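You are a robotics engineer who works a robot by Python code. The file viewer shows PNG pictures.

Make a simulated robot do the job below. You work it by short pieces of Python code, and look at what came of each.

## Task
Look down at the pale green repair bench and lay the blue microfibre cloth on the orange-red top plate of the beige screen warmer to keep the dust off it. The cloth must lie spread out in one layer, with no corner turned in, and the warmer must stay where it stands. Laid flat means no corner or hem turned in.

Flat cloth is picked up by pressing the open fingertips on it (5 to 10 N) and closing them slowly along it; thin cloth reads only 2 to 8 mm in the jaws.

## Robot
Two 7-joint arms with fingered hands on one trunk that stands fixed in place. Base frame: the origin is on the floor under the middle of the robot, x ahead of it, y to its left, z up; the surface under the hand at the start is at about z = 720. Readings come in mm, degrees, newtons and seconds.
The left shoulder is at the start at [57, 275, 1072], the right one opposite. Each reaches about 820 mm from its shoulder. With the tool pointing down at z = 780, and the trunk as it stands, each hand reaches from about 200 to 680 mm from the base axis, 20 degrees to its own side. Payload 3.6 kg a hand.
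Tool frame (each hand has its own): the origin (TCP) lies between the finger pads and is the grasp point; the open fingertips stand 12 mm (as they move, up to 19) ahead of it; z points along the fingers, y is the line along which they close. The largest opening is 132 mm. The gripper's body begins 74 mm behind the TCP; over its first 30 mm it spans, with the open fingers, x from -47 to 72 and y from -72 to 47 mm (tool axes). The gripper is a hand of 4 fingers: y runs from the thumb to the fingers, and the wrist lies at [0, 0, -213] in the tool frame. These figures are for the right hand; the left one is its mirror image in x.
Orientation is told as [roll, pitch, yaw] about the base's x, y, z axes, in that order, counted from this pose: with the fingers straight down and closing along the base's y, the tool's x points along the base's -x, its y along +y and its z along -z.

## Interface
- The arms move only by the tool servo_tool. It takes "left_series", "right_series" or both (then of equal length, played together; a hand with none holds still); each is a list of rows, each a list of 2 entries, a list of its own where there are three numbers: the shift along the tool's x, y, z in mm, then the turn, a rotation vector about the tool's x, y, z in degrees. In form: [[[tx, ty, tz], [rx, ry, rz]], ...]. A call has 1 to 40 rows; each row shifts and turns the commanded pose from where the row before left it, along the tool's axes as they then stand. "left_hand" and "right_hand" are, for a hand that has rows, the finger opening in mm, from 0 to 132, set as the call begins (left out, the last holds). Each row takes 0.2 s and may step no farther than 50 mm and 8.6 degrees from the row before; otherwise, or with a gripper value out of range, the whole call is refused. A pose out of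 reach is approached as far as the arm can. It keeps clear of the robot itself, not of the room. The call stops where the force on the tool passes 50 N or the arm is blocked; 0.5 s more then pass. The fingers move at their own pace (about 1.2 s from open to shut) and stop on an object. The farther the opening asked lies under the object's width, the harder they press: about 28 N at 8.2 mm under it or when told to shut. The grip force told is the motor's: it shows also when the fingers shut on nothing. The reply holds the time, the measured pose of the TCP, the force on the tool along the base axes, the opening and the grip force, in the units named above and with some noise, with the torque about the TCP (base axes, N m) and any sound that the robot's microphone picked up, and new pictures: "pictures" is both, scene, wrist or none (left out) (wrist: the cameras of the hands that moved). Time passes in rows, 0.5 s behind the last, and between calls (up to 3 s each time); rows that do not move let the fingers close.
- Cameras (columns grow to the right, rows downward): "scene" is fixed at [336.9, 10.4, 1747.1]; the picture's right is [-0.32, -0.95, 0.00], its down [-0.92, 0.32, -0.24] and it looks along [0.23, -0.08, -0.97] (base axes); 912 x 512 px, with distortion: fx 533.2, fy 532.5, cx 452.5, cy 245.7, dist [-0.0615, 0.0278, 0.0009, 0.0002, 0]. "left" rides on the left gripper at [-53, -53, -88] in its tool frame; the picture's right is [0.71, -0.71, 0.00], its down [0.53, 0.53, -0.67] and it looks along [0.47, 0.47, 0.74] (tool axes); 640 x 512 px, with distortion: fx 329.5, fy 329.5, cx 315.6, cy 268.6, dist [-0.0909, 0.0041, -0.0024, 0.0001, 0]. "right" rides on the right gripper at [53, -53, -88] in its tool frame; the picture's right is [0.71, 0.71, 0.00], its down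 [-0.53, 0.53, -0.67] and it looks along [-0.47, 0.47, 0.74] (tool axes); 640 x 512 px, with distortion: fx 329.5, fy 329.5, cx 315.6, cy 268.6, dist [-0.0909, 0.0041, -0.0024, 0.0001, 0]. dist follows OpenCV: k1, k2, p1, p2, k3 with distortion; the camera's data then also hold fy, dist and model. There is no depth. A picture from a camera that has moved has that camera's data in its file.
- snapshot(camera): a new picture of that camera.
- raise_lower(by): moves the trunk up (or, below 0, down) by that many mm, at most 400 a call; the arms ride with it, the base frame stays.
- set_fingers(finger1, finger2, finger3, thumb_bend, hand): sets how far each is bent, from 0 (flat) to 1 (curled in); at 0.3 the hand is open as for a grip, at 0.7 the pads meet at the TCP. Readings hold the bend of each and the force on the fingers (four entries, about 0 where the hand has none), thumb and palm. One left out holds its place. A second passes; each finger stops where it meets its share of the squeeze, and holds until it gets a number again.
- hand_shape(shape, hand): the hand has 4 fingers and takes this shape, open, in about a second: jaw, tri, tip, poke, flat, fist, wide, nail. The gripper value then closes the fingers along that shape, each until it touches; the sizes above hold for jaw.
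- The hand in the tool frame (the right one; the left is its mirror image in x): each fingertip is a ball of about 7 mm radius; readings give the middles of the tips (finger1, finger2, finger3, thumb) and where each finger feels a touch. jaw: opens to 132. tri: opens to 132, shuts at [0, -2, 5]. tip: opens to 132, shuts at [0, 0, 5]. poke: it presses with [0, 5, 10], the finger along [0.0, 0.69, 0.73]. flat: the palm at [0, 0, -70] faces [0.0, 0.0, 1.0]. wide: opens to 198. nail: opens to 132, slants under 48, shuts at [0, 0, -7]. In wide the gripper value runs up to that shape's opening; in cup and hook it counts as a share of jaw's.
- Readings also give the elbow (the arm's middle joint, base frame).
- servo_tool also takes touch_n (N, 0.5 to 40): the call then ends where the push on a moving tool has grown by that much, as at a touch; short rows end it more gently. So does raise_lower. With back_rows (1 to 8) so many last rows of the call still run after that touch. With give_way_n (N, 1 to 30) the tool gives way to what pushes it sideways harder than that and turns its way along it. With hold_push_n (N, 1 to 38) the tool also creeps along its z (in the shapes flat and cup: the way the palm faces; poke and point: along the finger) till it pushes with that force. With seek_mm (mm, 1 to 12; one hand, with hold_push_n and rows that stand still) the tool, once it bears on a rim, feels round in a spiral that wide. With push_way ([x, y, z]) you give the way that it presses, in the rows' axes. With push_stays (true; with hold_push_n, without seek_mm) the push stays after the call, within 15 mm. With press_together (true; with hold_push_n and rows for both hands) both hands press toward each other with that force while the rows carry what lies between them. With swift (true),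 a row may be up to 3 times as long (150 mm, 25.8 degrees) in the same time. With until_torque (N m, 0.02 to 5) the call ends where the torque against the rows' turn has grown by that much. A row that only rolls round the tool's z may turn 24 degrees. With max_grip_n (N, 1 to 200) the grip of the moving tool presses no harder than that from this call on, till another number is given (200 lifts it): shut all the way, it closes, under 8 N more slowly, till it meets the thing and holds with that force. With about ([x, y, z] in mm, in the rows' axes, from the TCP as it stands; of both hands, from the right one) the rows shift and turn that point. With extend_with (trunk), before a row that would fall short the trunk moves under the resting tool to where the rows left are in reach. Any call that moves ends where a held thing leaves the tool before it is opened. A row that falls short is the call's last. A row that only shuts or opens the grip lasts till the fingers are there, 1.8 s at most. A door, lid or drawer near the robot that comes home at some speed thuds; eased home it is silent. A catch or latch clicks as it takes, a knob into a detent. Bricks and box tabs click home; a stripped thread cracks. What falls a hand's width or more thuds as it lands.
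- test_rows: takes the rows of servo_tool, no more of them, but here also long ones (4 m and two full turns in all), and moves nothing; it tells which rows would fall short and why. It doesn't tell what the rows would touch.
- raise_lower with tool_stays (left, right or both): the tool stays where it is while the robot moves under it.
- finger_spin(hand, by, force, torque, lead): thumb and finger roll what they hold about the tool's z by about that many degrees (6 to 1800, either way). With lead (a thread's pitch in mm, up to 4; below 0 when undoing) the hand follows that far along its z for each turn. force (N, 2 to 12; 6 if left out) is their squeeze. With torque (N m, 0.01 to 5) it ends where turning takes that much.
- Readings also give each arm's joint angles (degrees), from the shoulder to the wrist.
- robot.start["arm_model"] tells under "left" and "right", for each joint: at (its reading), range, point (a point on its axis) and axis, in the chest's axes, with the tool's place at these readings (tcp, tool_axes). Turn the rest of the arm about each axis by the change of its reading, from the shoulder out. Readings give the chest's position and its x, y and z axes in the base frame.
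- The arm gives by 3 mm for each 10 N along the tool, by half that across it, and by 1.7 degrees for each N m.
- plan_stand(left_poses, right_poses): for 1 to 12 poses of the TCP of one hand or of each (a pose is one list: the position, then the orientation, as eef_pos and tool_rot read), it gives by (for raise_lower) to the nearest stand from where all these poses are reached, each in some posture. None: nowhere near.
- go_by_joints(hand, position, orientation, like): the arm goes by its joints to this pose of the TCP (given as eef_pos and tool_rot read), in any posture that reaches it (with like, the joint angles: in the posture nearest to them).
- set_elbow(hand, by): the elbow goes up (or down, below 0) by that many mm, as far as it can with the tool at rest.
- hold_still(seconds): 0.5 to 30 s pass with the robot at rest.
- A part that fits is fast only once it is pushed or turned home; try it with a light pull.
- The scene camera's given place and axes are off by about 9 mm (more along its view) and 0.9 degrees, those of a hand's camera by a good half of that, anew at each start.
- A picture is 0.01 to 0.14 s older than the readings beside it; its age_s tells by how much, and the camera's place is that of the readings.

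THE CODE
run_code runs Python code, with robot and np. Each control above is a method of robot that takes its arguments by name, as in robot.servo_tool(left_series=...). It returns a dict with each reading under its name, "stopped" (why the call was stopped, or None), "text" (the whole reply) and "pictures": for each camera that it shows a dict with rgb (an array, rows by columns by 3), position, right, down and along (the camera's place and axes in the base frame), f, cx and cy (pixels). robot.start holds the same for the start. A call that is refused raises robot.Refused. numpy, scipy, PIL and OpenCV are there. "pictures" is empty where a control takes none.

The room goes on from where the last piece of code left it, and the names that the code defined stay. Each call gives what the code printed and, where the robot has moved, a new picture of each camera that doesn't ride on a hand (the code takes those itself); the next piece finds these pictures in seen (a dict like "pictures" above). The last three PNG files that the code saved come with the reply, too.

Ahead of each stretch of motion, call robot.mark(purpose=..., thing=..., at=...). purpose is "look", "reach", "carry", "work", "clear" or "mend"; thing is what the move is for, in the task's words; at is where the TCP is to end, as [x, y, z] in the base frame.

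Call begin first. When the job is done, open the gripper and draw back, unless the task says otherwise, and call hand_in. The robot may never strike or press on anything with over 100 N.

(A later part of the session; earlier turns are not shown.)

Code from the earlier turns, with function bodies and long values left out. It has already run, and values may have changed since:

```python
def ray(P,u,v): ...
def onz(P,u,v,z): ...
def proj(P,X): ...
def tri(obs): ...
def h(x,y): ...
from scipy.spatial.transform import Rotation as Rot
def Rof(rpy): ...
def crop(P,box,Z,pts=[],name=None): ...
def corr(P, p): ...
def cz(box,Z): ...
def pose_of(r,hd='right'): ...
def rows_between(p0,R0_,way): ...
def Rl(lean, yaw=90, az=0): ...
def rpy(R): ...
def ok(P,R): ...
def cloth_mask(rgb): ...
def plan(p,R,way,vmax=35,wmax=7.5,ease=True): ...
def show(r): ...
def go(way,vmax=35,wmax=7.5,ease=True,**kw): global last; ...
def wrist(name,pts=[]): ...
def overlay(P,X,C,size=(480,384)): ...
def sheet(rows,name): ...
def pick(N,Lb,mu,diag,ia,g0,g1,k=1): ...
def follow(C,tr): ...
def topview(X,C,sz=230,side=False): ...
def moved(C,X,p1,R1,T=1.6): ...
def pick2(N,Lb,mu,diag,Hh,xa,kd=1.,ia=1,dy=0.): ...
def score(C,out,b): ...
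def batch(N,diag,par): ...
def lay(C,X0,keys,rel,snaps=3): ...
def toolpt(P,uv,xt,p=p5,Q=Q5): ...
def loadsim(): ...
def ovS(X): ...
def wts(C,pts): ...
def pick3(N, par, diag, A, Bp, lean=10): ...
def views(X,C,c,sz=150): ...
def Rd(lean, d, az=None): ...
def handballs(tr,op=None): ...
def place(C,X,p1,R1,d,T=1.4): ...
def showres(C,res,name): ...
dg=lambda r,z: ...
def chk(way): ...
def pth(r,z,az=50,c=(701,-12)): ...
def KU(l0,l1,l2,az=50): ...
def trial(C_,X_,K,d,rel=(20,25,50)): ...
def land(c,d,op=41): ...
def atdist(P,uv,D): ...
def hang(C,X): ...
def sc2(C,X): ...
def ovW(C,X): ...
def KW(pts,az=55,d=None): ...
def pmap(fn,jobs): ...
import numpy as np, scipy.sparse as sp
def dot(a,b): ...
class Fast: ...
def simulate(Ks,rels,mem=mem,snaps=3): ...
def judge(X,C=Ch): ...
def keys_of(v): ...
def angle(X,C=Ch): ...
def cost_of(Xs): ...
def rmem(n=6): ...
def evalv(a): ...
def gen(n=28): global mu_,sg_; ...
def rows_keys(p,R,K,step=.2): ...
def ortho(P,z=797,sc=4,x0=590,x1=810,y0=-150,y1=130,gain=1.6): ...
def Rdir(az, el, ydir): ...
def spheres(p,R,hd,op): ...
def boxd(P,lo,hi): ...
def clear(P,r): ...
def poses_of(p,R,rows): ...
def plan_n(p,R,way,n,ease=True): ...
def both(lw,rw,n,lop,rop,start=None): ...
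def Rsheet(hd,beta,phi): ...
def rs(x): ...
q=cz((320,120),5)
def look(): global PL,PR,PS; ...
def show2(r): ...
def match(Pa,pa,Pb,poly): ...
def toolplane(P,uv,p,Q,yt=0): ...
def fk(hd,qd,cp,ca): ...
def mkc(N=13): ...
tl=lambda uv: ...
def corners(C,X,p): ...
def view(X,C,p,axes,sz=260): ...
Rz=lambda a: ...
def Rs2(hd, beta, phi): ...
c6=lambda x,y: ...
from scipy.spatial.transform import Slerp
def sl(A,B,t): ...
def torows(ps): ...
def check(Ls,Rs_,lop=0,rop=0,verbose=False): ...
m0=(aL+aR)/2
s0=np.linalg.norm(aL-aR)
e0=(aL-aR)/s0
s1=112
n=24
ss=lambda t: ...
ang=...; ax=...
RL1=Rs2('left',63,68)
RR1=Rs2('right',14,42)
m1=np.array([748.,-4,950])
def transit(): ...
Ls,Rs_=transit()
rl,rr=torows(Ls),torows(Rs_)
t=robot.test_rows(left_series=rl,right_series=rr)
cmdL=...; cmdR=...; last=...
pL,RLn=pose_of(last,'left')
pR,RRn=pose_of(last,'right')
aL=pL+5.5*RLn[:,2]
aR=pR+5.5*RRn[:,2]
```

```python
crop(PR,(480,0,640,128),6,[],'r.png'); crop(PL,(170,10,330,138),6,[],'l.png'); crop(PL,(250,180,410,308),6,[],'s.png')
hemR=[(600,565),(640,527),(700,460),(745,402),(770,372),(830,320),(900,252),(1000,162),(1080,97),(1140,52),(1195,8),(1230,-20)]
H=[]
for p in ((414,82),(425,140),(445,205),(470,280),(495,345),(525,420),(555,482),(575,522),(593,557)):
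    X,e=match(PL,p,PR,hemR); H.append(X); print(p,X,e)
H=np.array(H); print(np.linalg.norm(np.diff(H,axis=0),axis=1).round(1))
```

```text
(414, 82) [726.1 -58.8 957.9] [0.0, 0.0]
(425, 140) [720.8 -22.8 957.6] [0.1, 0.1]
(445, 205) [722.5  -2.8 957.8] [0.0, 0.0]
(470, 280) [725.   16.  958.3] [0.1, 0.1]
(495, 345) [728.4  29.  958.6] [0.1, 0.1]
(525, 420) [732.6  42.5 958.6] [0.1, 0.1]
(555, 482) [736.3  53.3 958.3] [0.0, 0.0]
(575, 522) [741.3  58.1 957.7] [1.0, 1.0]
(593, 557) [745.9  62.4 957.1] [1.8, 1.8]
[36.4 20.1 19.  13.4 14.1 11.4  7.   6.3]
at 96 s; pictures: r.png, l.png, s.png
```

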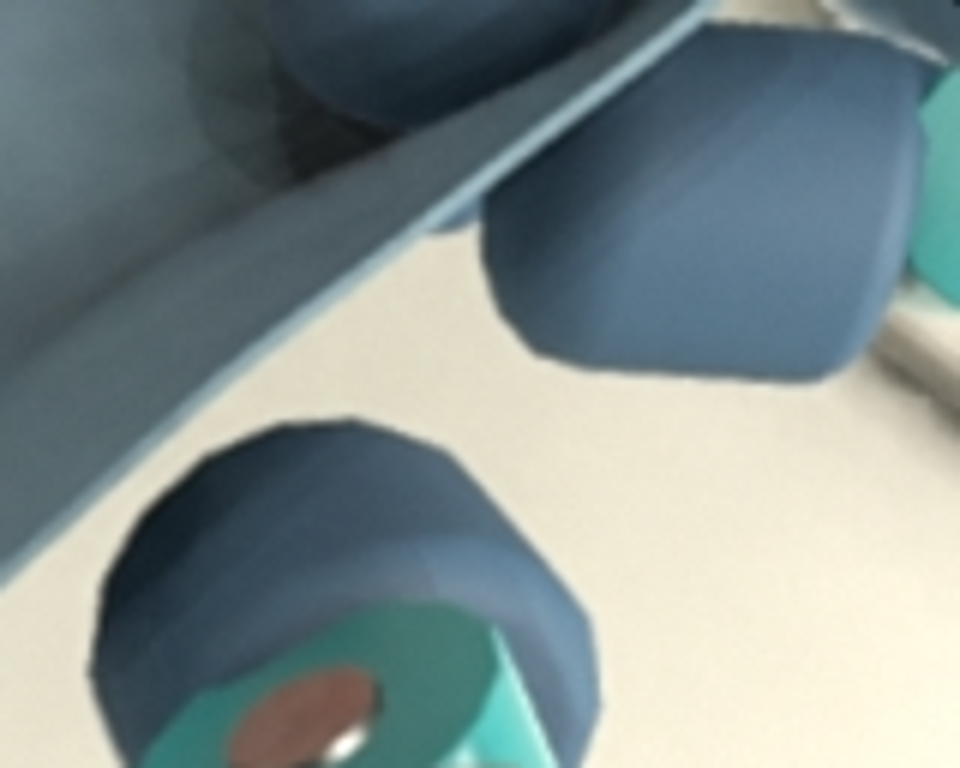

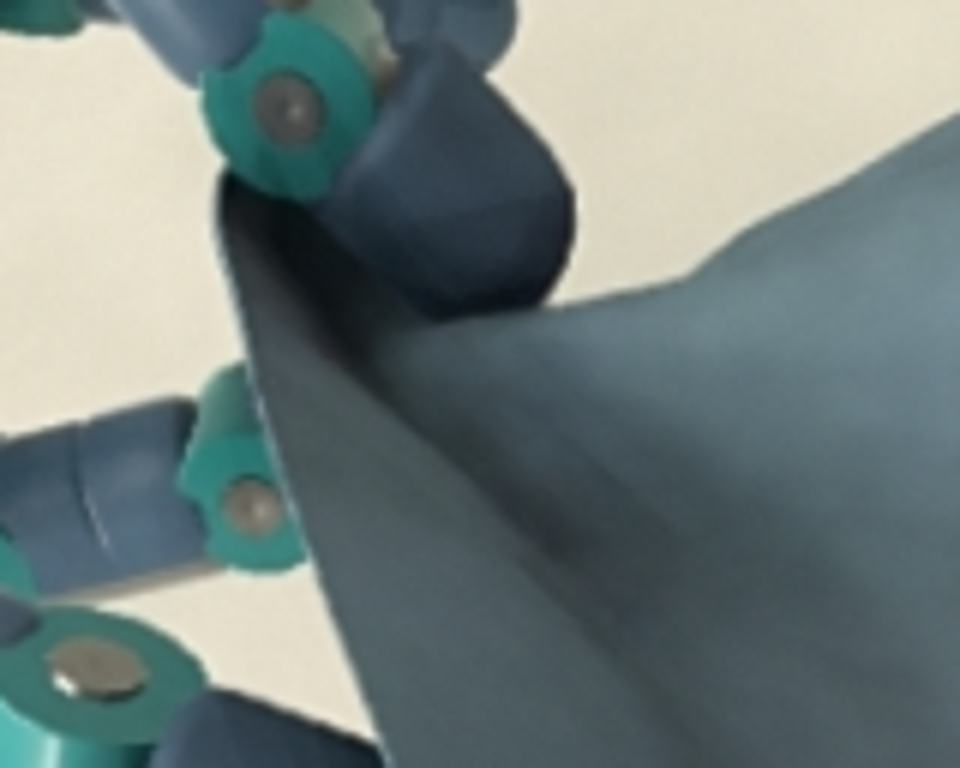

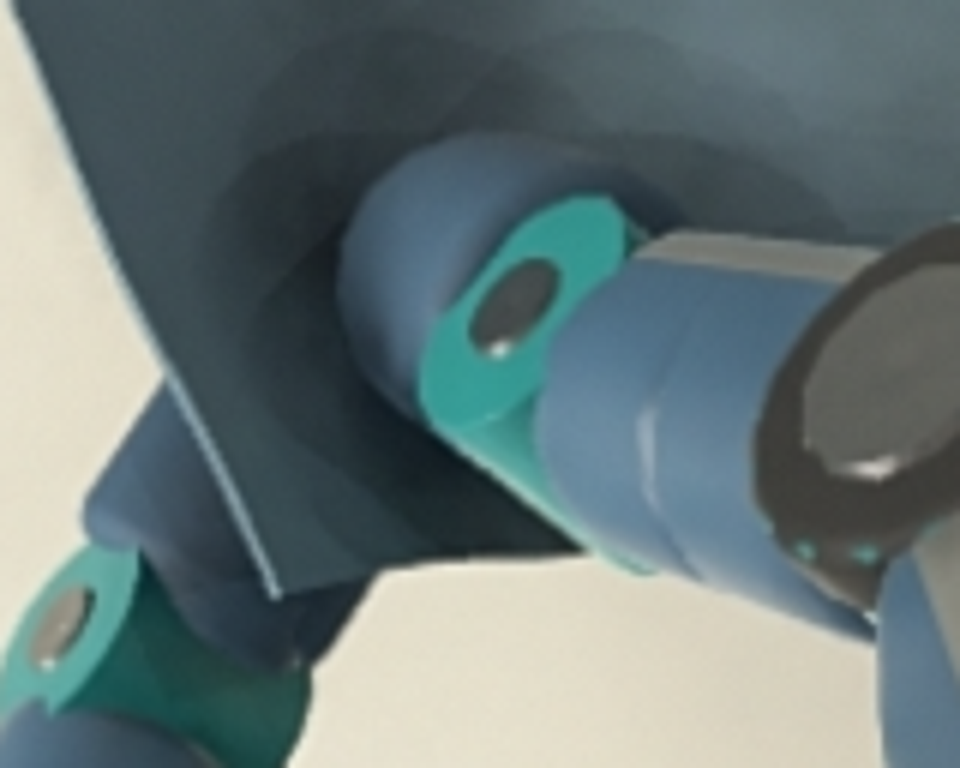

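```python
from scipy.interpolate import PchipInterpolator
W=np.array([ # t, x, z, span, betaL, phiL, betaR, phiR
 [0,748,950,112,63,68,14,42],
 [.14,759,930,116,61,66,14,42],
 [.36,759,884,116.5,61,64,14,44],
 [.52,736,864,116.5,63,64,14,48],
 [.70,700,851,116.5,64,68,14,54],
 [.86,668,842,116.5,65,70,14,58],
 [1,652,835,116.5,65,73,14,62]])
f_=PchipInterpolator(W[:,0],W[:,1:]); n2=26
def hp(v,yc=-4):
    A=Rs2('left',v[3],v[4]); B=Rs2('right',v[5],v[6])
    return (np.array([v[0],yc+v[2]/2,v[1]])-5.5*A[:,2],A),(np.array([v[0],yc-v[2]/2,v[1]])-5.5*B[:,2],B)
PP=[hp(f_(i/n2)) for i in range(n2+1)]; Ls=[p[0] for p in PP]; Rs_=[p[1] for p in PP]
print(np.abs(Ls[0][0]-cmdL[0]).max(),np.abs(Rs_[0][0]-cmdR[0]).max())
check(Ls,Rs_,verbose=True); check(Ls[-2:],Rs_[-2:],14,14)
rl,rr=torows(Ls),torows(Rs_)
print(robot.test_rows(left_series=rl,right_series=rr)['text'])
```

```text
7.105427357601002e-15 0.0
0 [746.  57. 951.] [744. -61. 954.] {'hands': 23}
1 [750.  58. 946.] [749. -62. 949.] {'hands': 22}
2 [754.  58. 941.] [752. -63. 944.] {'hands': 22}
3 [756.  59. 935.] [755. -63. 938.] {'hands': 22}
4 [757.  59. 929.] [755. -63. 932.] {'hands': 22}
5 [757.  59. 921.] [755. -63. 924.] {'hands': 21}
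6 [757.  59. 912.] [755. -63. 915.] {'hands': 21}
7 [757.  59. 903.] [755. -64. 906.] {'hands': 21}
8 [757.  59. 895.] [755. -64. 898.] {'hands': 20}
9 [757.  59. 887.] [755. -64. 890.] {'hands': 20}
10 [756.  59. 881.] [754. -64. 884.] {'hands': 20}
11 [751.  59. 876.] [750. -64. 879.] {'hands': 20}
12 [745.  59. 871.] [743. -64. 874.] {'hands': 20}
13 [737.  59. 867.] [736. -64. 870.] {'hands': 20}
14 [731.  59. 863.] [729. -64. 866.] {'hands': 20}
15 [723.  59. 860.] [721. -64. 863.] {'L supply': 26, 'hands': 20}
16 [715.  59. 857.] [713. -64. 860.] {'L warmer': 28, 'L supply': 22, 'hands': 20}
17 [707.  59. 855.] [705. -64. 857.] {'L warmer': 25, 'L supply': 18, 'hands': 20}
18 [699.  59. 852.] [697. -64. 855.] {'L warmer': 22, 'L supply': 16, 'hands': 20}
19 [691.  59. 850.] [689. -64. 852.] {'L warmer': 20, 'L supply': 15, 'hands': 20}
20 [683.  59. 848.] [681. -64. 850.] {'L warmer': 18, 'L supply': 16, 'hands': 21}
21 [675.  59. 846.] [673. -64. 848.] {'L warmer': 15, 'L supply': 17, 'hands': 21}
22 [668.  59. 844.] [666. -64. 846.] {'L warmer': 13, 'L supply': 19, 'hands': 21}
23 [662.  59. 841.] [660. -64. 843.] {'L warmer': 11, 'L supply': 21, 'hands': 21}
24 [657.  59. 839.] [655. -64. 841.] {'L bottle': 29, 'L warmer': 9, 'L supply': 23, 'R warmer': 30, 'hands': 21}
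25 [653.  59. 838.] [651. -64. 839.] {'L bottle': 25, 'L warmer': 8, 'L supply': 24, 'R warmer': 28, 'hands': 20}
26 [650.  59. 836.] [647. -64. 838.] {'L bottle': 22, 'L warmer': 7, 'L supply': 25, 'R warmer': 26, 'hands': 20}
{'L bottle': 22, 'L warmer': 7, 'L supply': 15, 'L white': 50, 'R warmer': 26, 'hands': 20} max step [np.float64(9.0), np.float64(1.4)]
{'L bottle': 22, 'L warmer': 5, 'L supply': 24, 'R warmer': 20, 'hands': 26} max step [np.float64(3.9), np.float64(1.1)]
every row is in reach
left fingertips at the last pose, as now bent (base frame): [[587.0, 25.0, 854.0], [655.0, 55.0, 840.0], [717.0, 88.0, 814.0], [652.0, 54.0, 829.0]]
right fingertips at the last pose, as now bent (base frame): [[634.0, 11.0, 844.0], [652.0, -63.0, 838.0], [666.0, -136.0, 827.0], [649.0, -62.0, 829.0]]
at 96 s; pictures: scene
```

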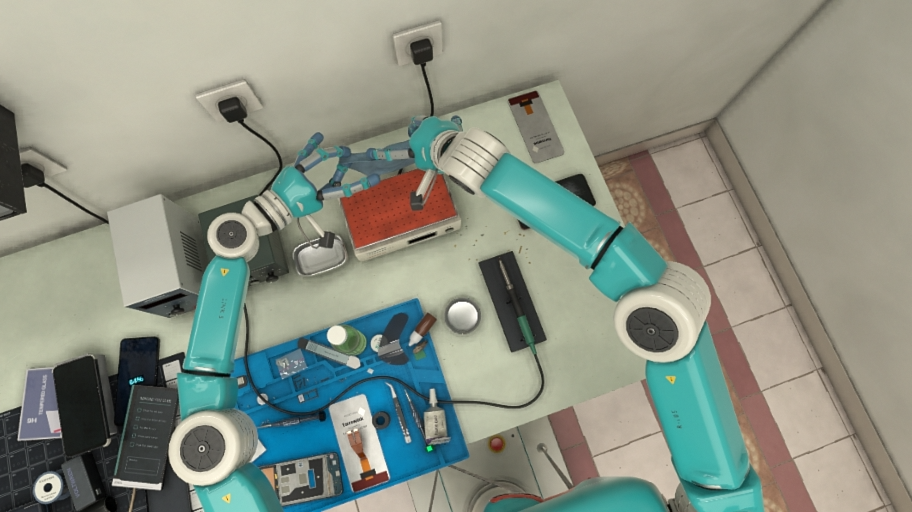

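```python
robot.mark(purpose='carry',thing='blue microfibre cloth',at=Ls[23][0].round().tolist())
last=robot.servo_tool(left_series=rl[:23],right_series=rr[:23]); cmdL,cmdR=Ls[23],Rs_[23]
show2(last); look()
```

```text
None 101.0
left [665.2, 60.2, 841.2] [81.5, -17.9, -153.7] [-0.3, -0.1, -0.7] 0.1 17.9 [[-75.3, -0.8, 3.4], [-0.1, 6.0, 5.7], [75.0, 0.1, 4.3], [0.6, -4.5, 6.7]] [77.5, 48.0, -68.4, 74.6, -12.4, 24.1, 109.6]
right [659.8, -64.3, 843.4] [59.5, 7.0, -78.2] [0.2, 0.6, -0.5] 0.1 17.8 [[76.3, -0.2, 4.7], [-0.6, 2.3, 4.3], [-76.0, -0.2, 4.1], [-0.3, -5.9, 5.2]] [127.7, 37.7, -124.7, 97.9, 34.6, -37.7, 125.7]
at 101 s; pictures: scene, l.png, r.png, s.png
```

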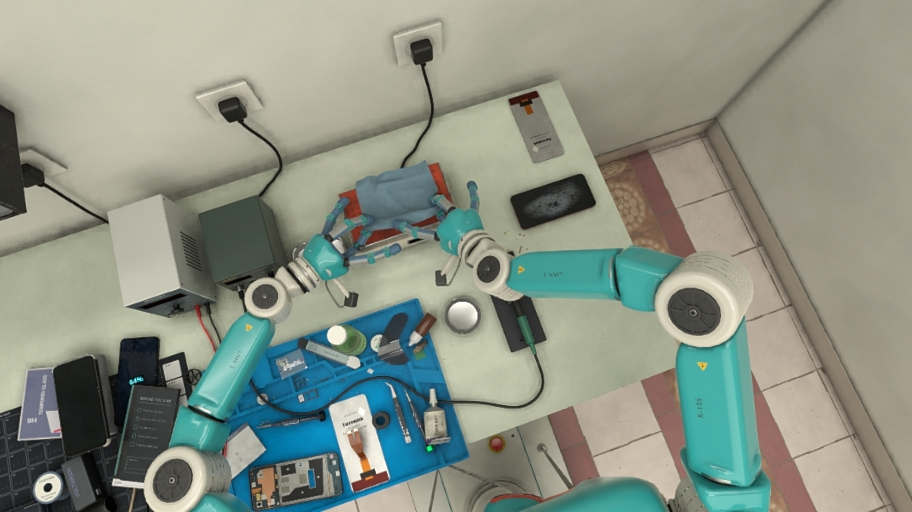

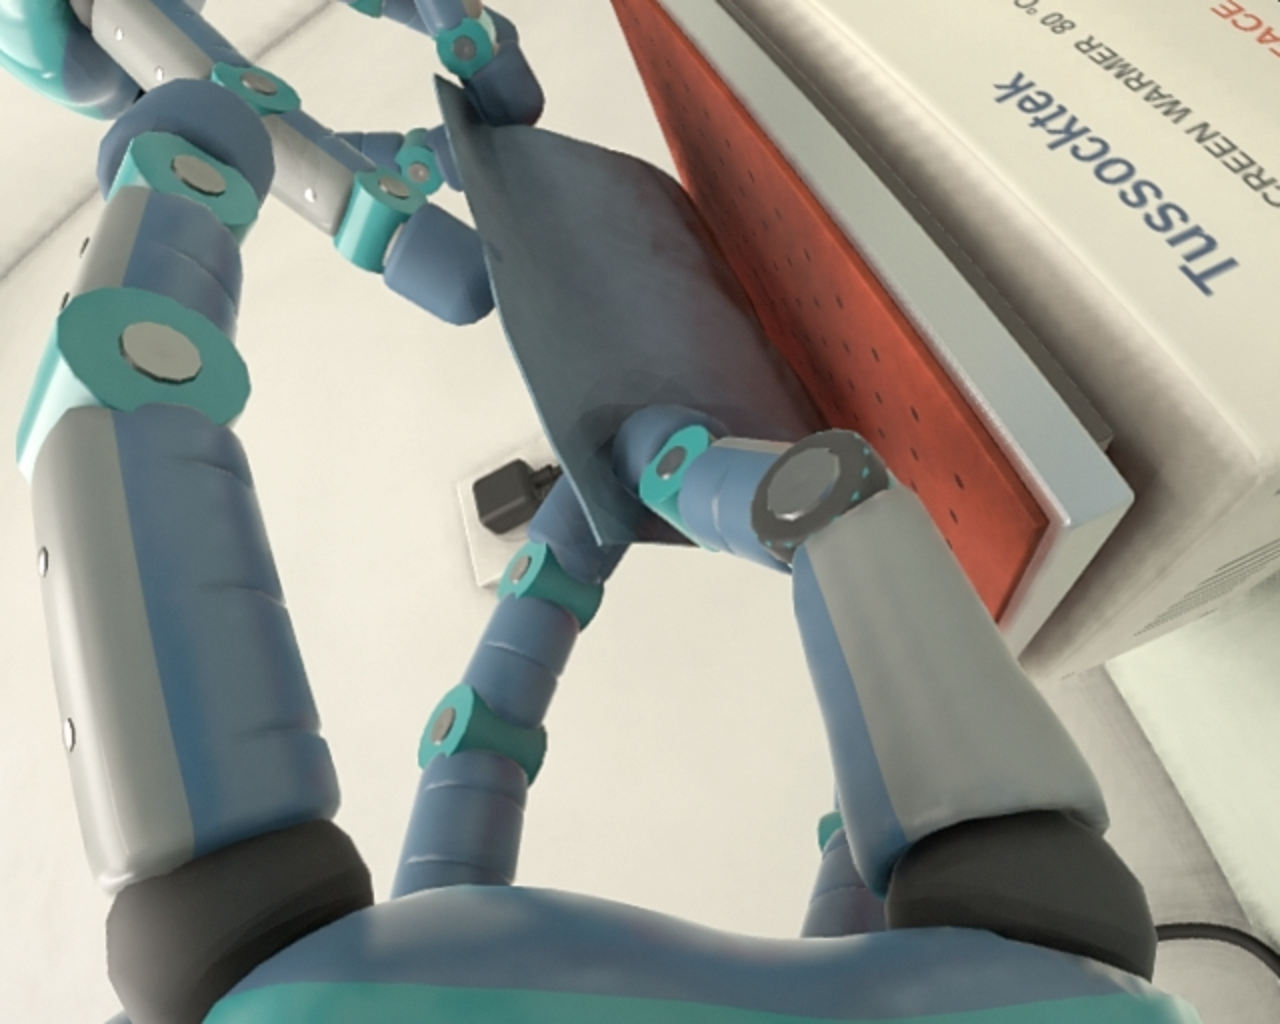

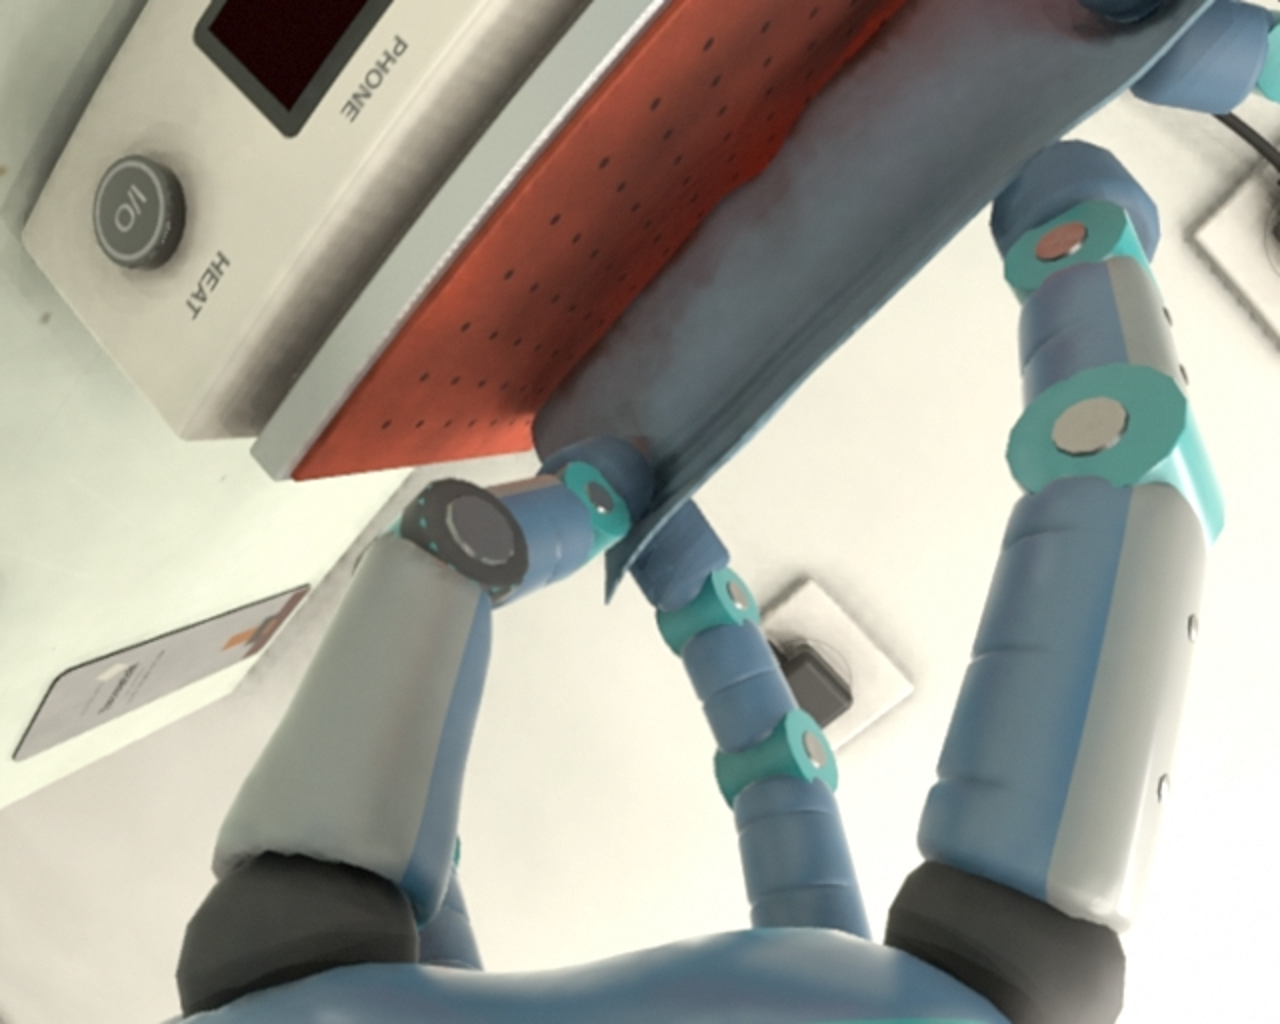

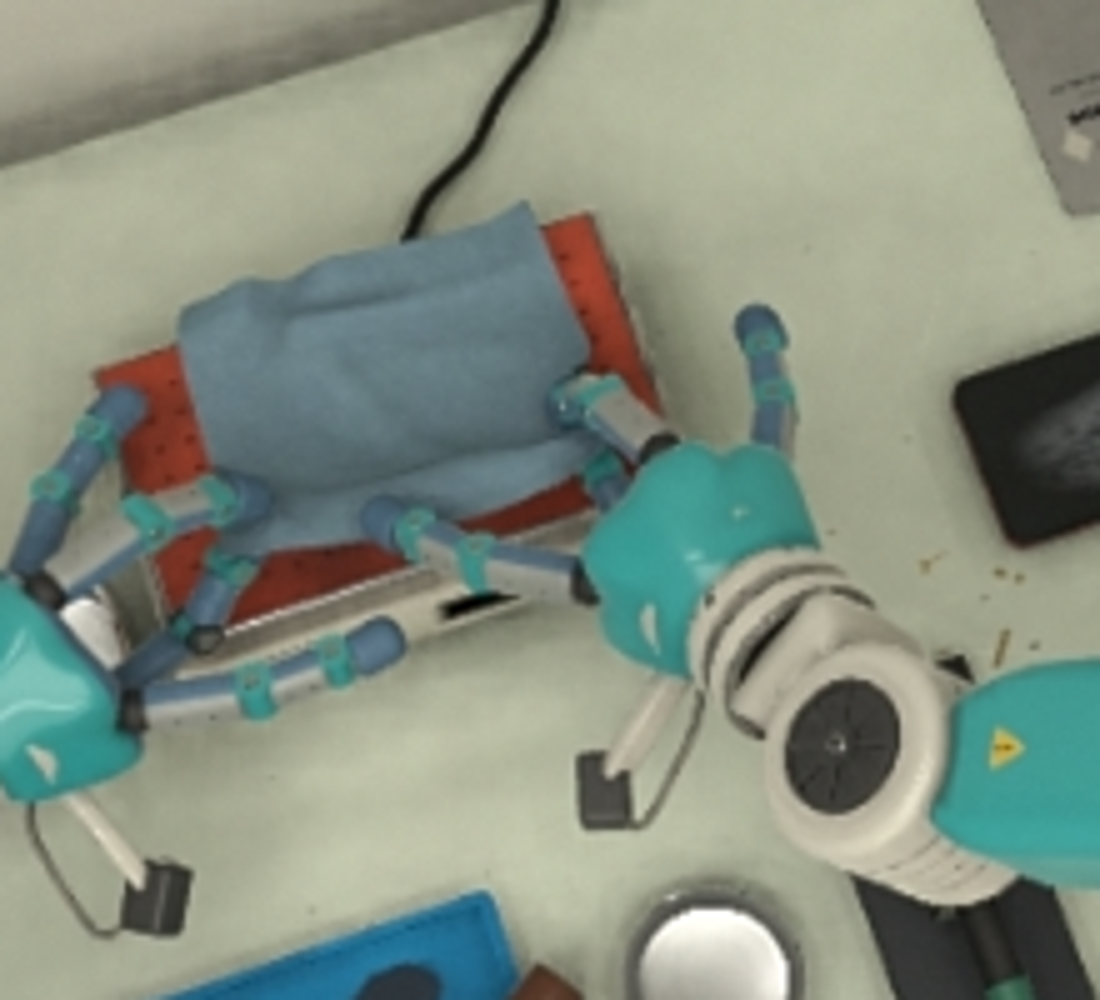

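```python
acc=np.mean([robot.snapshot(camera='scene')['pictures']['scene']['rgb'].astype(float) for _ in range(6)],0)
PA=dict(PS); PA['rgb']=np.clip((acc-20)*1.5,0,255).astype(np.uint8)
crop(PA,(345,150,445,240),11,[],'s.png')
ortho(PA,797)
for p in ((180,320),(235,283),(290,283),(325,258),(400,240),(490,225),(527,200),(542,226),(590,350),(180,348),(207,450)): print(p,np.array(onz(PS,*q(*p),797)).round())
```

```text
(180, 320) [767.  61. 797.]
(235, 283) [774.  37. 797.]
(290, 283) [767.  17. 797.]
(325, 258) [773.   2. 797.]
(400, 240) [770. -27. 797.]
(490, 225) [764. -62. 797.]
(527, 200) [770. -78. 797.]
(542, 226) [757. -80. 797.]
(590, 350) [703. -81. 797.]
(180, 348) [756.  64. 797.]
(207, 450) [713.  66. 797.]
at 101 s; pictures: s.png
```

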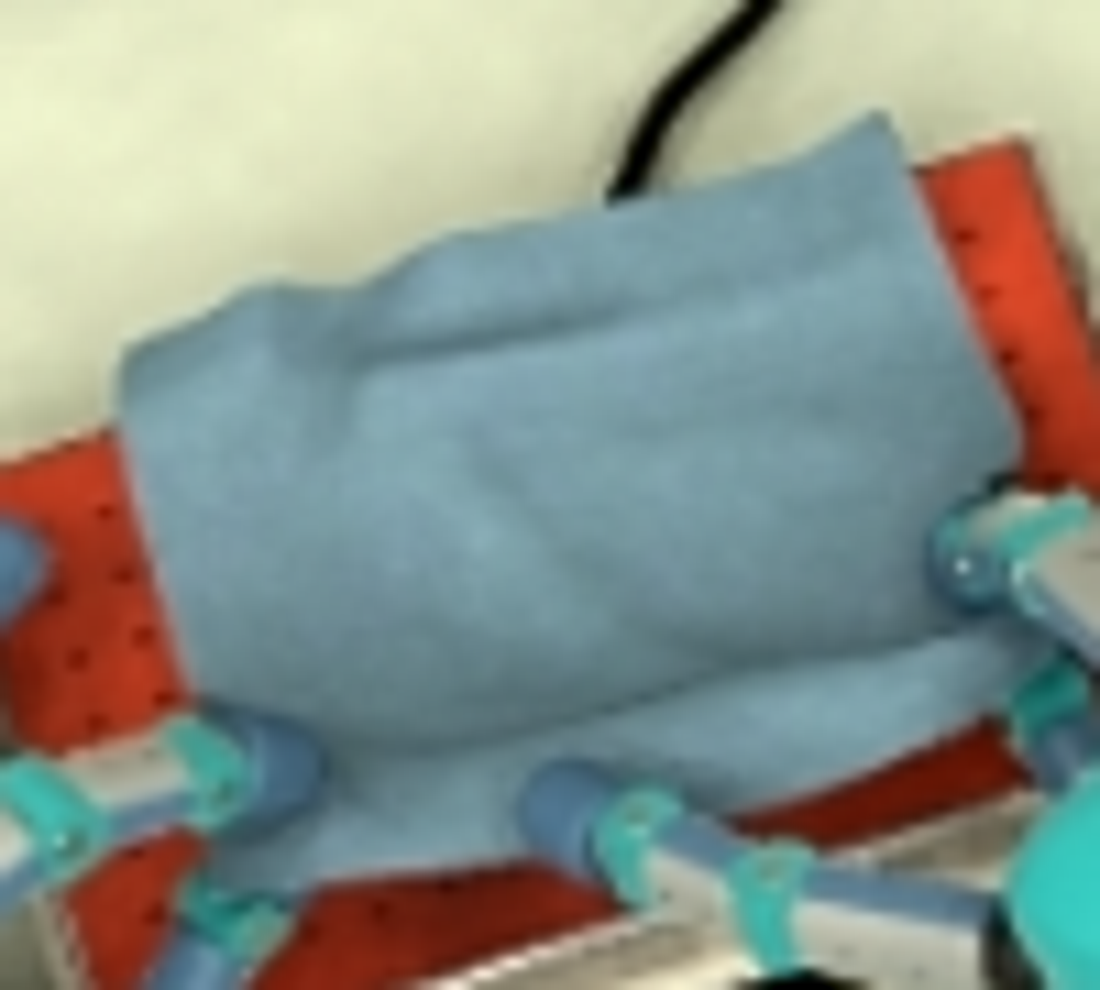

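```python
RL2=Rs2('left',65,73); RR2=Rs2('right',14,66)
tL=(np.array([654.,54,833])-5.5*RL2[:,2],RL2); tR=(np.array([652.,-61.5,824])-5.5*RR2[:,2],RR2)
seg=lambda a,b,n:[(a[0]+(b[0]-a[0])*i/n,sl(a[1],b[1],i/n)) for i in range(n+1)]
L1,R1=seg(cmdL,tL,4),seg(cmdR,tR,4); check(L1,R1)
oL=(tL[0]+[-16,42,0],RL2); oR=(tR[0]+[-34,-28,-2],RR2)
L2=[tL]*2+seg(tL,oL,5); R2=[tR]*2+seg(tR,oR,5); check(L2,R2,16,16)
t=robot.test_rows(left_series=torows(L1)+torows(L2),right_series=torows(R1)+torows(R2)); print(t['text'])
```

```text
{'L bottle': 24, 'L warmer': 5, 'L supply': 21, 'L white': 56, 'R warmer': 14, 'hands': 18} max step [np.float64(5.4), np.float64(1.8)]
{'L bottle': -2, 'L warmer': 2, 'L supply': 17, 'L white': 36, 'R warmer': 7, 'R iron': 46, 'hands': 24} max step [np.float64(9.0), np.float64(0.0)]
every row is in reach
left fingertips at the last pose, as now bent (base frame): [[574.0, 66.0, 852.0], [641.0, 97.0, 838.0], [704.0, 130.0, 812.0], [638.0, 96.0, 827.0]]
right fingertips at the last pose, as now bent (base frame): [[600.0, -16.0, 830.0], [618.0, -90.0, 825.0], [633.0, -164.0, 815.0], [616.0, -90.0, 816.0]]
at 101 s; pictures: scene
```

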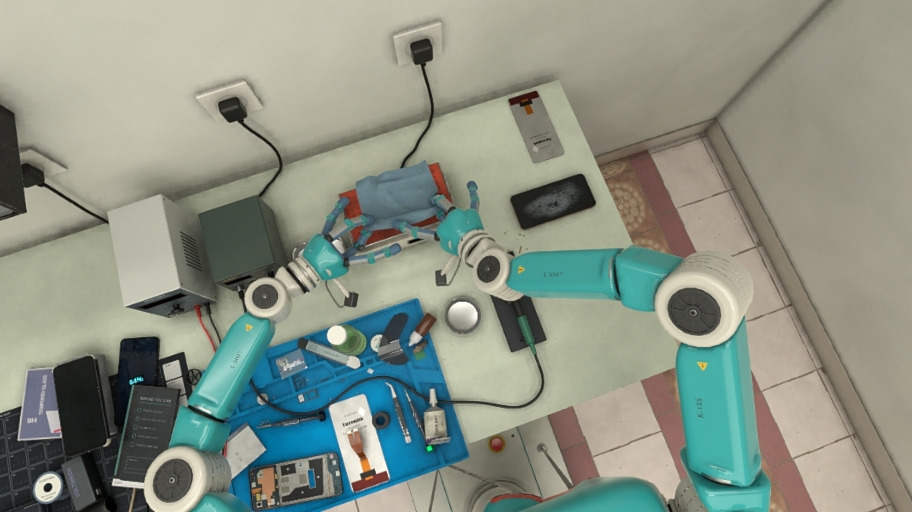

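```python
RL2=Rs2('left',66,74)
tL=(np.array([655.,54,835])-5.5*RL2[:,2],RL2)
L1,R1=seg(cmdL,tL,4),seg(cmdR,tR,4); check(L1,R1)
oL=(tL[0]+[-1,42,2],RL2)
L2=[tL]*2+seg(tL,oL,5); R2=[tR]*2+seg(tR,oR,5); check(L2,R2,16,16)
ok=True
for (pl,Ql) in L2:
    A,ra=spheres(pl,Ql,'left',16); c=clear(A,ra); ok&=c['bottle']>12 and c['warmer']>2 and c['supply']>8
print(ok)
if ok:
    robot.mark(purpose='carry',thing='blue microfibre cloth',at=tL[0].round().tolist())
    last=robot.servo_tool(left_series=torows(L1),right_series=torows(R1)); show2(last)
    if last['stopped'] is None:
        robot.mark(purpose='clear',thing='blue microfibre cloth',at=oL[0].round().tolist())
        last=robot.servo_tool(left_series=torows(L2),right_series=torows(R2),left_hand=16,right_hand=16); cmdL,cmdR=oL,oR; show2(last)
    look()
```

```text
{'L bottle': 27, 'L warmer': 5, 'L supply': 19, 'L white': 56, 'R warmer': 14, 'hands': 19} max step [np.float64(5.4), np.float64(1.8)]
{'L bottle': 15, 'L warmer': 1, 'L supply': 9, 'L white': 22, 'R warmer': 7, 'R iron': 46, 'hands': 25} max step [np.float64(8.8), np.float64(0.0)]
False
at 101 s; pictures: none, as the robot has not moved
```

```python
print('slab corner',tri([(PL,*h(1066,524)),(PS,*q(178,645))]), 'mat corner',tri([(PL,*h(1050,520)),(PS,*q(181,639))]))
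for be,ph,x,z in ((66,74,655,835),(65,72,654,837),(64,74,654,837),(65,70,654,838)):
    R_=Rs2('left',be,ph); p=np.array([x,54.,z])-5.5*R_[:,2]
    out=[]
    for d in (0,20,40):
        A,ra=spheres(p+[0,d,d*.1],R_,'left',14); D=boxd(A,[640,-105,0],[760,99,795])-ra; i=D.argmin(); c=clear(A,ra)
        out.append((int(i),A[i].round().tolist(),round(float(D[i]),1),round(float(c['bottle'])),round(float(c['supply']))))
    print(be,ph,x,z,out)
```

```text
slab corner (array([645.3,  98. , 794.2]), [0.3, 0.3]) mat corner (array([647. ,  96.4, 794.6]), [0.2, 0.2])
66 74 655 835 [(10, [629.0, 92.0, 806.0], 4.4, 27, 19), (10, [629.0, 112.0, 808.0], 10.2, 19, 20), (9, [641.0, 112.0, 820.0], 19.5, 16, 11)]
65 72 654 837 [(10, [626.0, 92.0, 809.0], 8.4, 24, 25), (10, [626.0, 112.0, 811.0], 13.4, 16, 25), (9, [639.0, 112.0, 823.0], 21.7, 13, 15)]
64 74 654 837 [(10, [627.0, 91.0, 808.0], 7.6, 23, 28), (10, [627.0, 111.0, 810.0], 12.6, 17, 27), (9, [640.0, 112.0, 823.0], 21.3, 13, 16)]
65 70 654 838 [(7, [730.0, 109.0, 810.0], 9.2, 23, 27), (10, [625.0, 112.0, 813.0], 15.3, 16, 27), (9, [639.0, 112.0, 825.0], 23.1, 12, 16)]
at 101 s; pictures: none, as the robot has not moved
```

```python
RL2=Rs2('left',65,72)
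tL=(np.array([655.,54,835.5])-5.5*RL2[:,2],RL2)
L1,R1=seg(cmdL,tL,4),seg(cmdR,tR,4); check(L1,R1)
oL=(tL[0]+[0,40,2],RL2)
L2=[tL]*2+seg(tL,oL,5); R2=[tR]*2+seg(tR,oR,5); check(L2,R2,15,15)
robot.mark(purpose='carry',thing='blue microfibre cloth',at=tL[0].round().tolist())
last=robot.servo_tool(left_series=torows(L1),right_series=torows(R1)); show2(last)
if last['stopped'] is None:
    robot.mark(purpose='clear',thing='blue microfibre cloth',at=oL[0].round().tolist())
    last=robot.servo_tool(left_series=torows(L2),right_series=torows(R2),left_hand=15,right_hand=15); cmdL,cmdR=oL,oR; show2(last)
look()
```

```text
{'L bottle': 25, 'L warmer': 7, 'L supply': 21, 'L white': 56, 'R warmer': 14, 'hands': 18} max step [np.float64(5.4), np.float64(1.8)]
{'L bottle': 14, 'L warmer': 4, 'L supply': 12, 'L white': 26, 'R warmer': 8, 'R iron': 46, 'hands': 24} max step [np.float64(8.8), np.float64(0.0)]
None 102.7
left [653.4, 59.3, 834.6] [82.3, -16.6, -153.9] [-1.0, -0.6, 0.3] 0.1 18.4 [[-75.3, -0.8, 3.4], [-0.1, 6.0, 5.7], [75.0, 0.1, 4.3], [0.6, -4.5, 6.7]] [75.4, 48.9, -67.1, 78.3, -12.8, 21.8, 107.6]
right [646.9, -63.0, 824.3] [66.5, 5.8, -77.5] [-0.4, -0.2, 0.1] 0.1 18.2 [[76.3, -0.2, 4.7], [-0.6, 2.3, 4.3], [-76.0, -0.2, 4.1], [-0.3, -5.9, 5.2]] [121.7, 38.1, -121.6, 102.9, 20.2, -49.8, 132.5]
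None 105.2
left [654.7, 99.6, 837.1] [82.3, -16.6, -153.9] [-0.3, -0.1, -0.5] 15.1 0.2 [[-96.1, 0.2, -9.3], [-0.2, 14.0, 4.2], [95.9, -0.1, -8.9], [0.6, -14.0, 4.6]] [73.8, 53.4, -65.6, 78.6, -11.8, 26.2, 106.9]
right [613.5, -91.0, 824.7] [66.6, 5.8, -77.5] [-0.7, -0.5, -0.2] 16.2 0.0 [[96.5, 0.4, -9.7], [0.2, 15.1, 5.1], [-96.1, -0.1, -8.7], [-0.4, -13.9, 4.7]] [122.8, 44.0, -122.6, 113.6, 16.6, -54.8, 134.3]
at 105 s; pictures: scene, l.png, r.png, s.png
```

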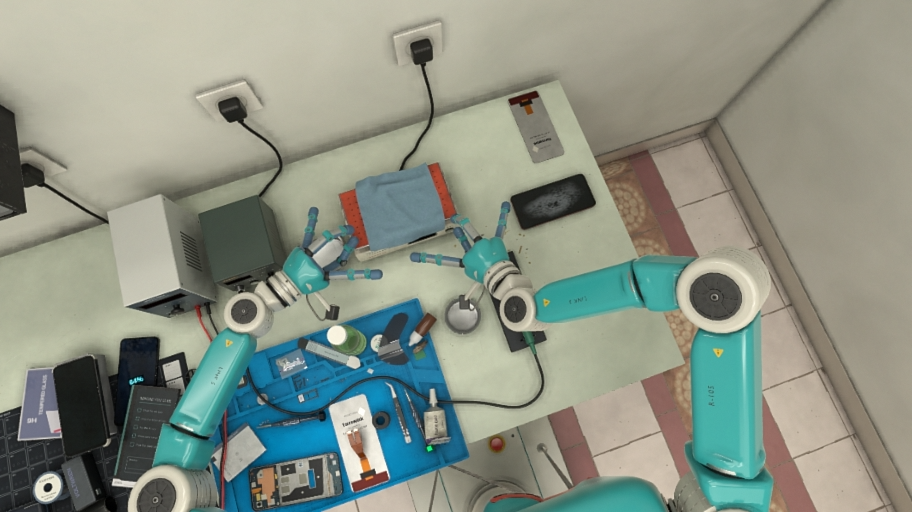

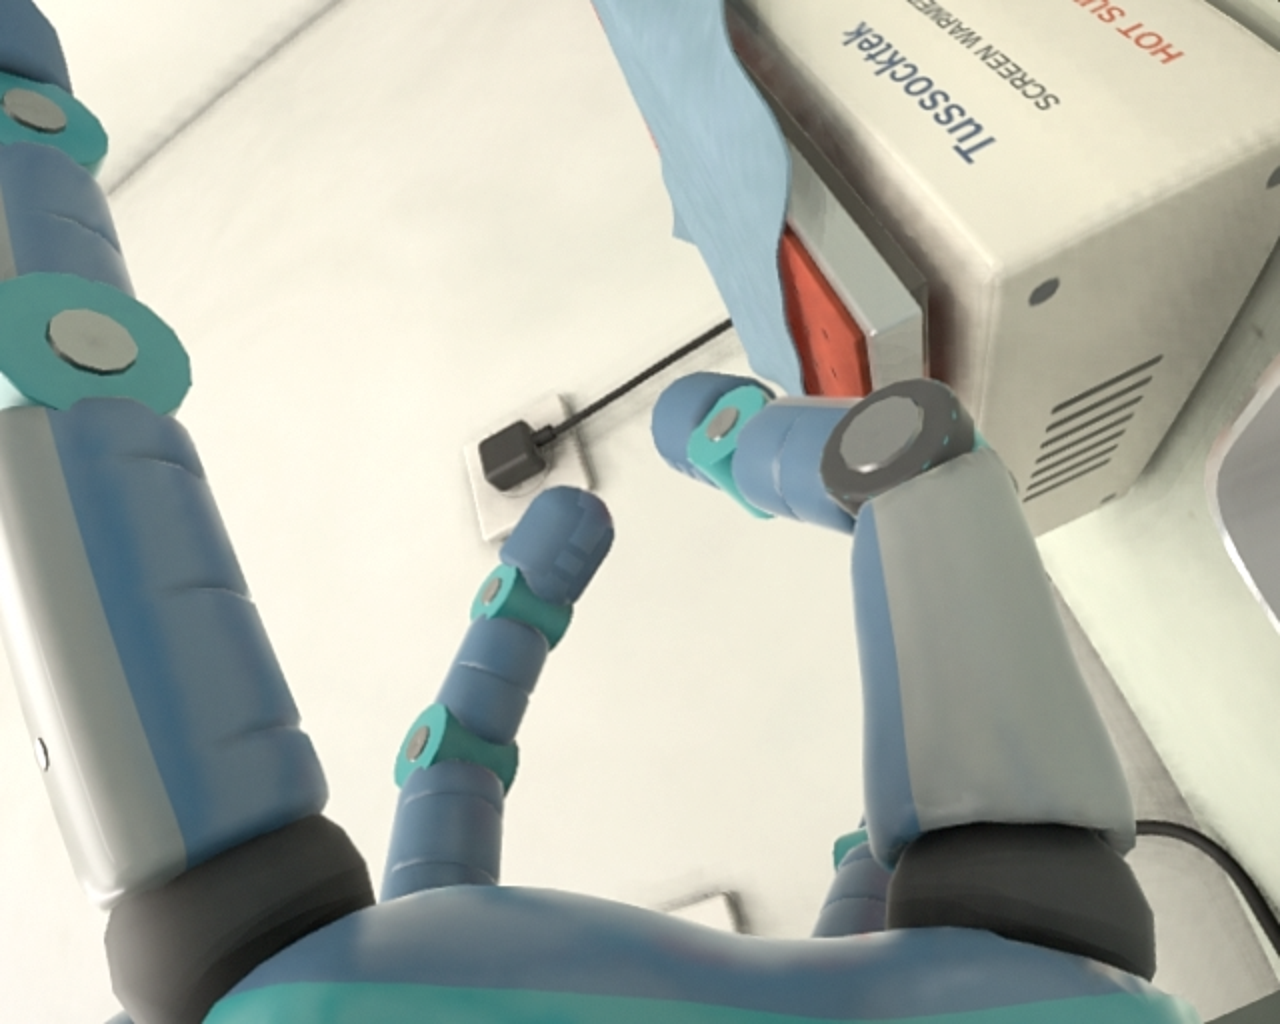

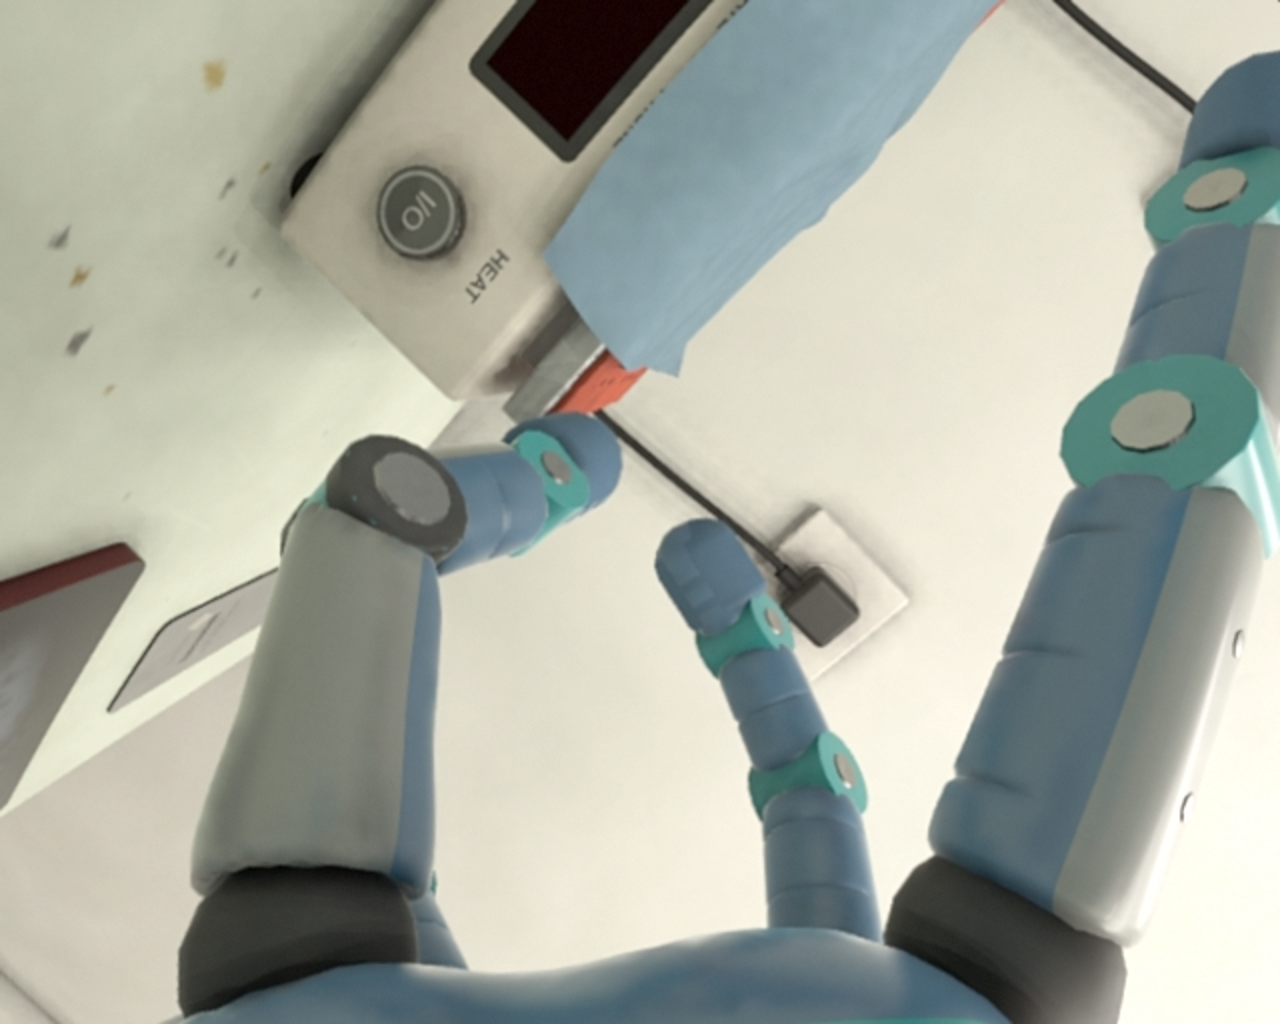

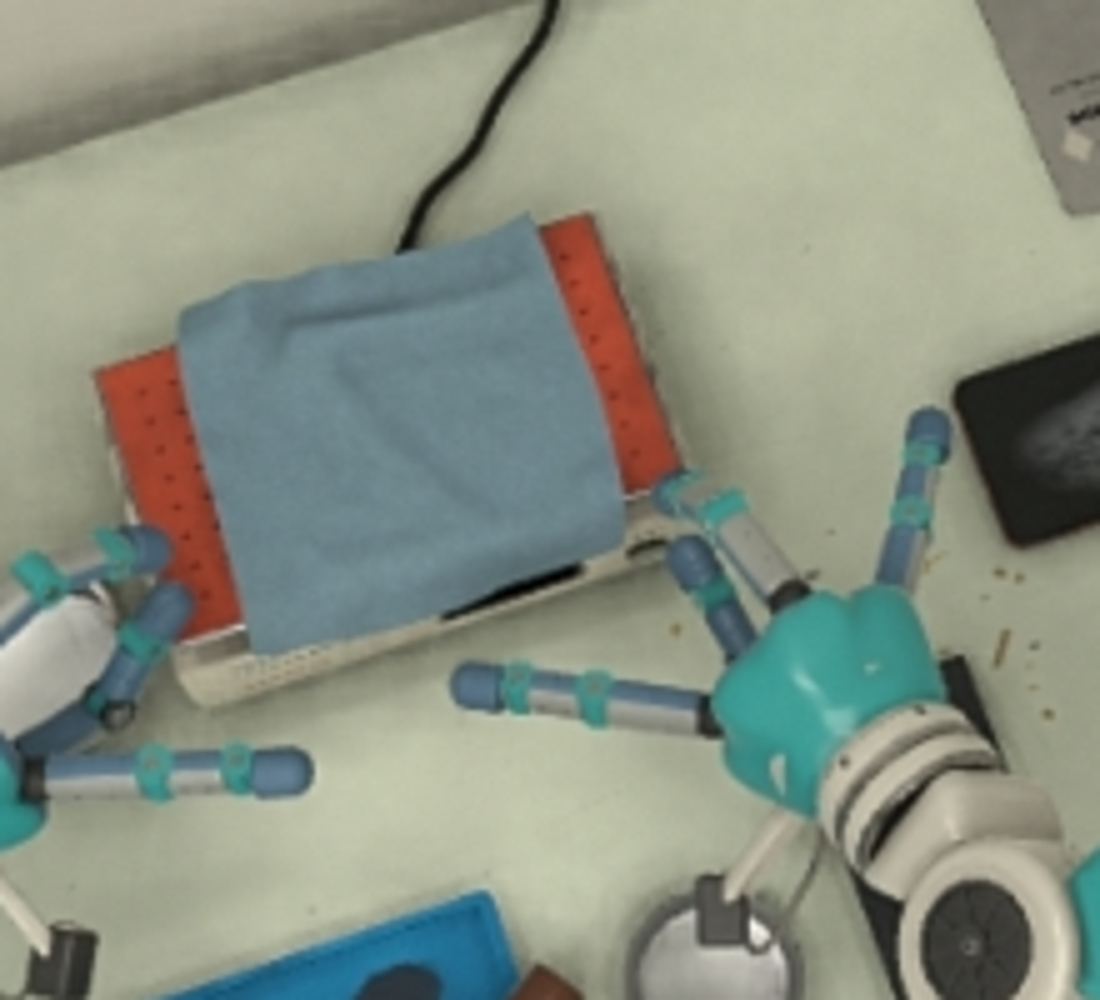

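```python
acc=np.mean([robot.snapshot(camera='scene')['pictures']['scene']['rgb'].astype(float) for _ in range(8)],0)
PA=dict(PS); PA['rgb']=acc
ortho(PA,797,sc=5,x0=600,x1=800,y0=-125,y1=115).save('s.png')
print('near-right',tri([(PR,*h(545,254)),(PS,*q(620,543))]))
print('near-left',tri([(PL,*h(790,180)),(PS,*q(253,652))]))
print('far-right',tri([(PR,*h(678,376)),(PS,*q(528,213))]),tri([(PR,*h(678,376)),(PL,*h(673,236))]))
crop(PL,(280,0,460,220),5,[],'l.png')
```

```text
near-right (array([634.2, -70.3, 775.2]), [1.3, 1.3])
near-left (array([634.3,  73.3, 793. ]), [0.3, 0.3])
far-right (array([760.5, -77.6, 805.7]), [1.3, 1.3]) (array([760.4, -78.9, 805.6]), [0.2, 0.2])
at 105 s; pictures: s.png, l.png
```

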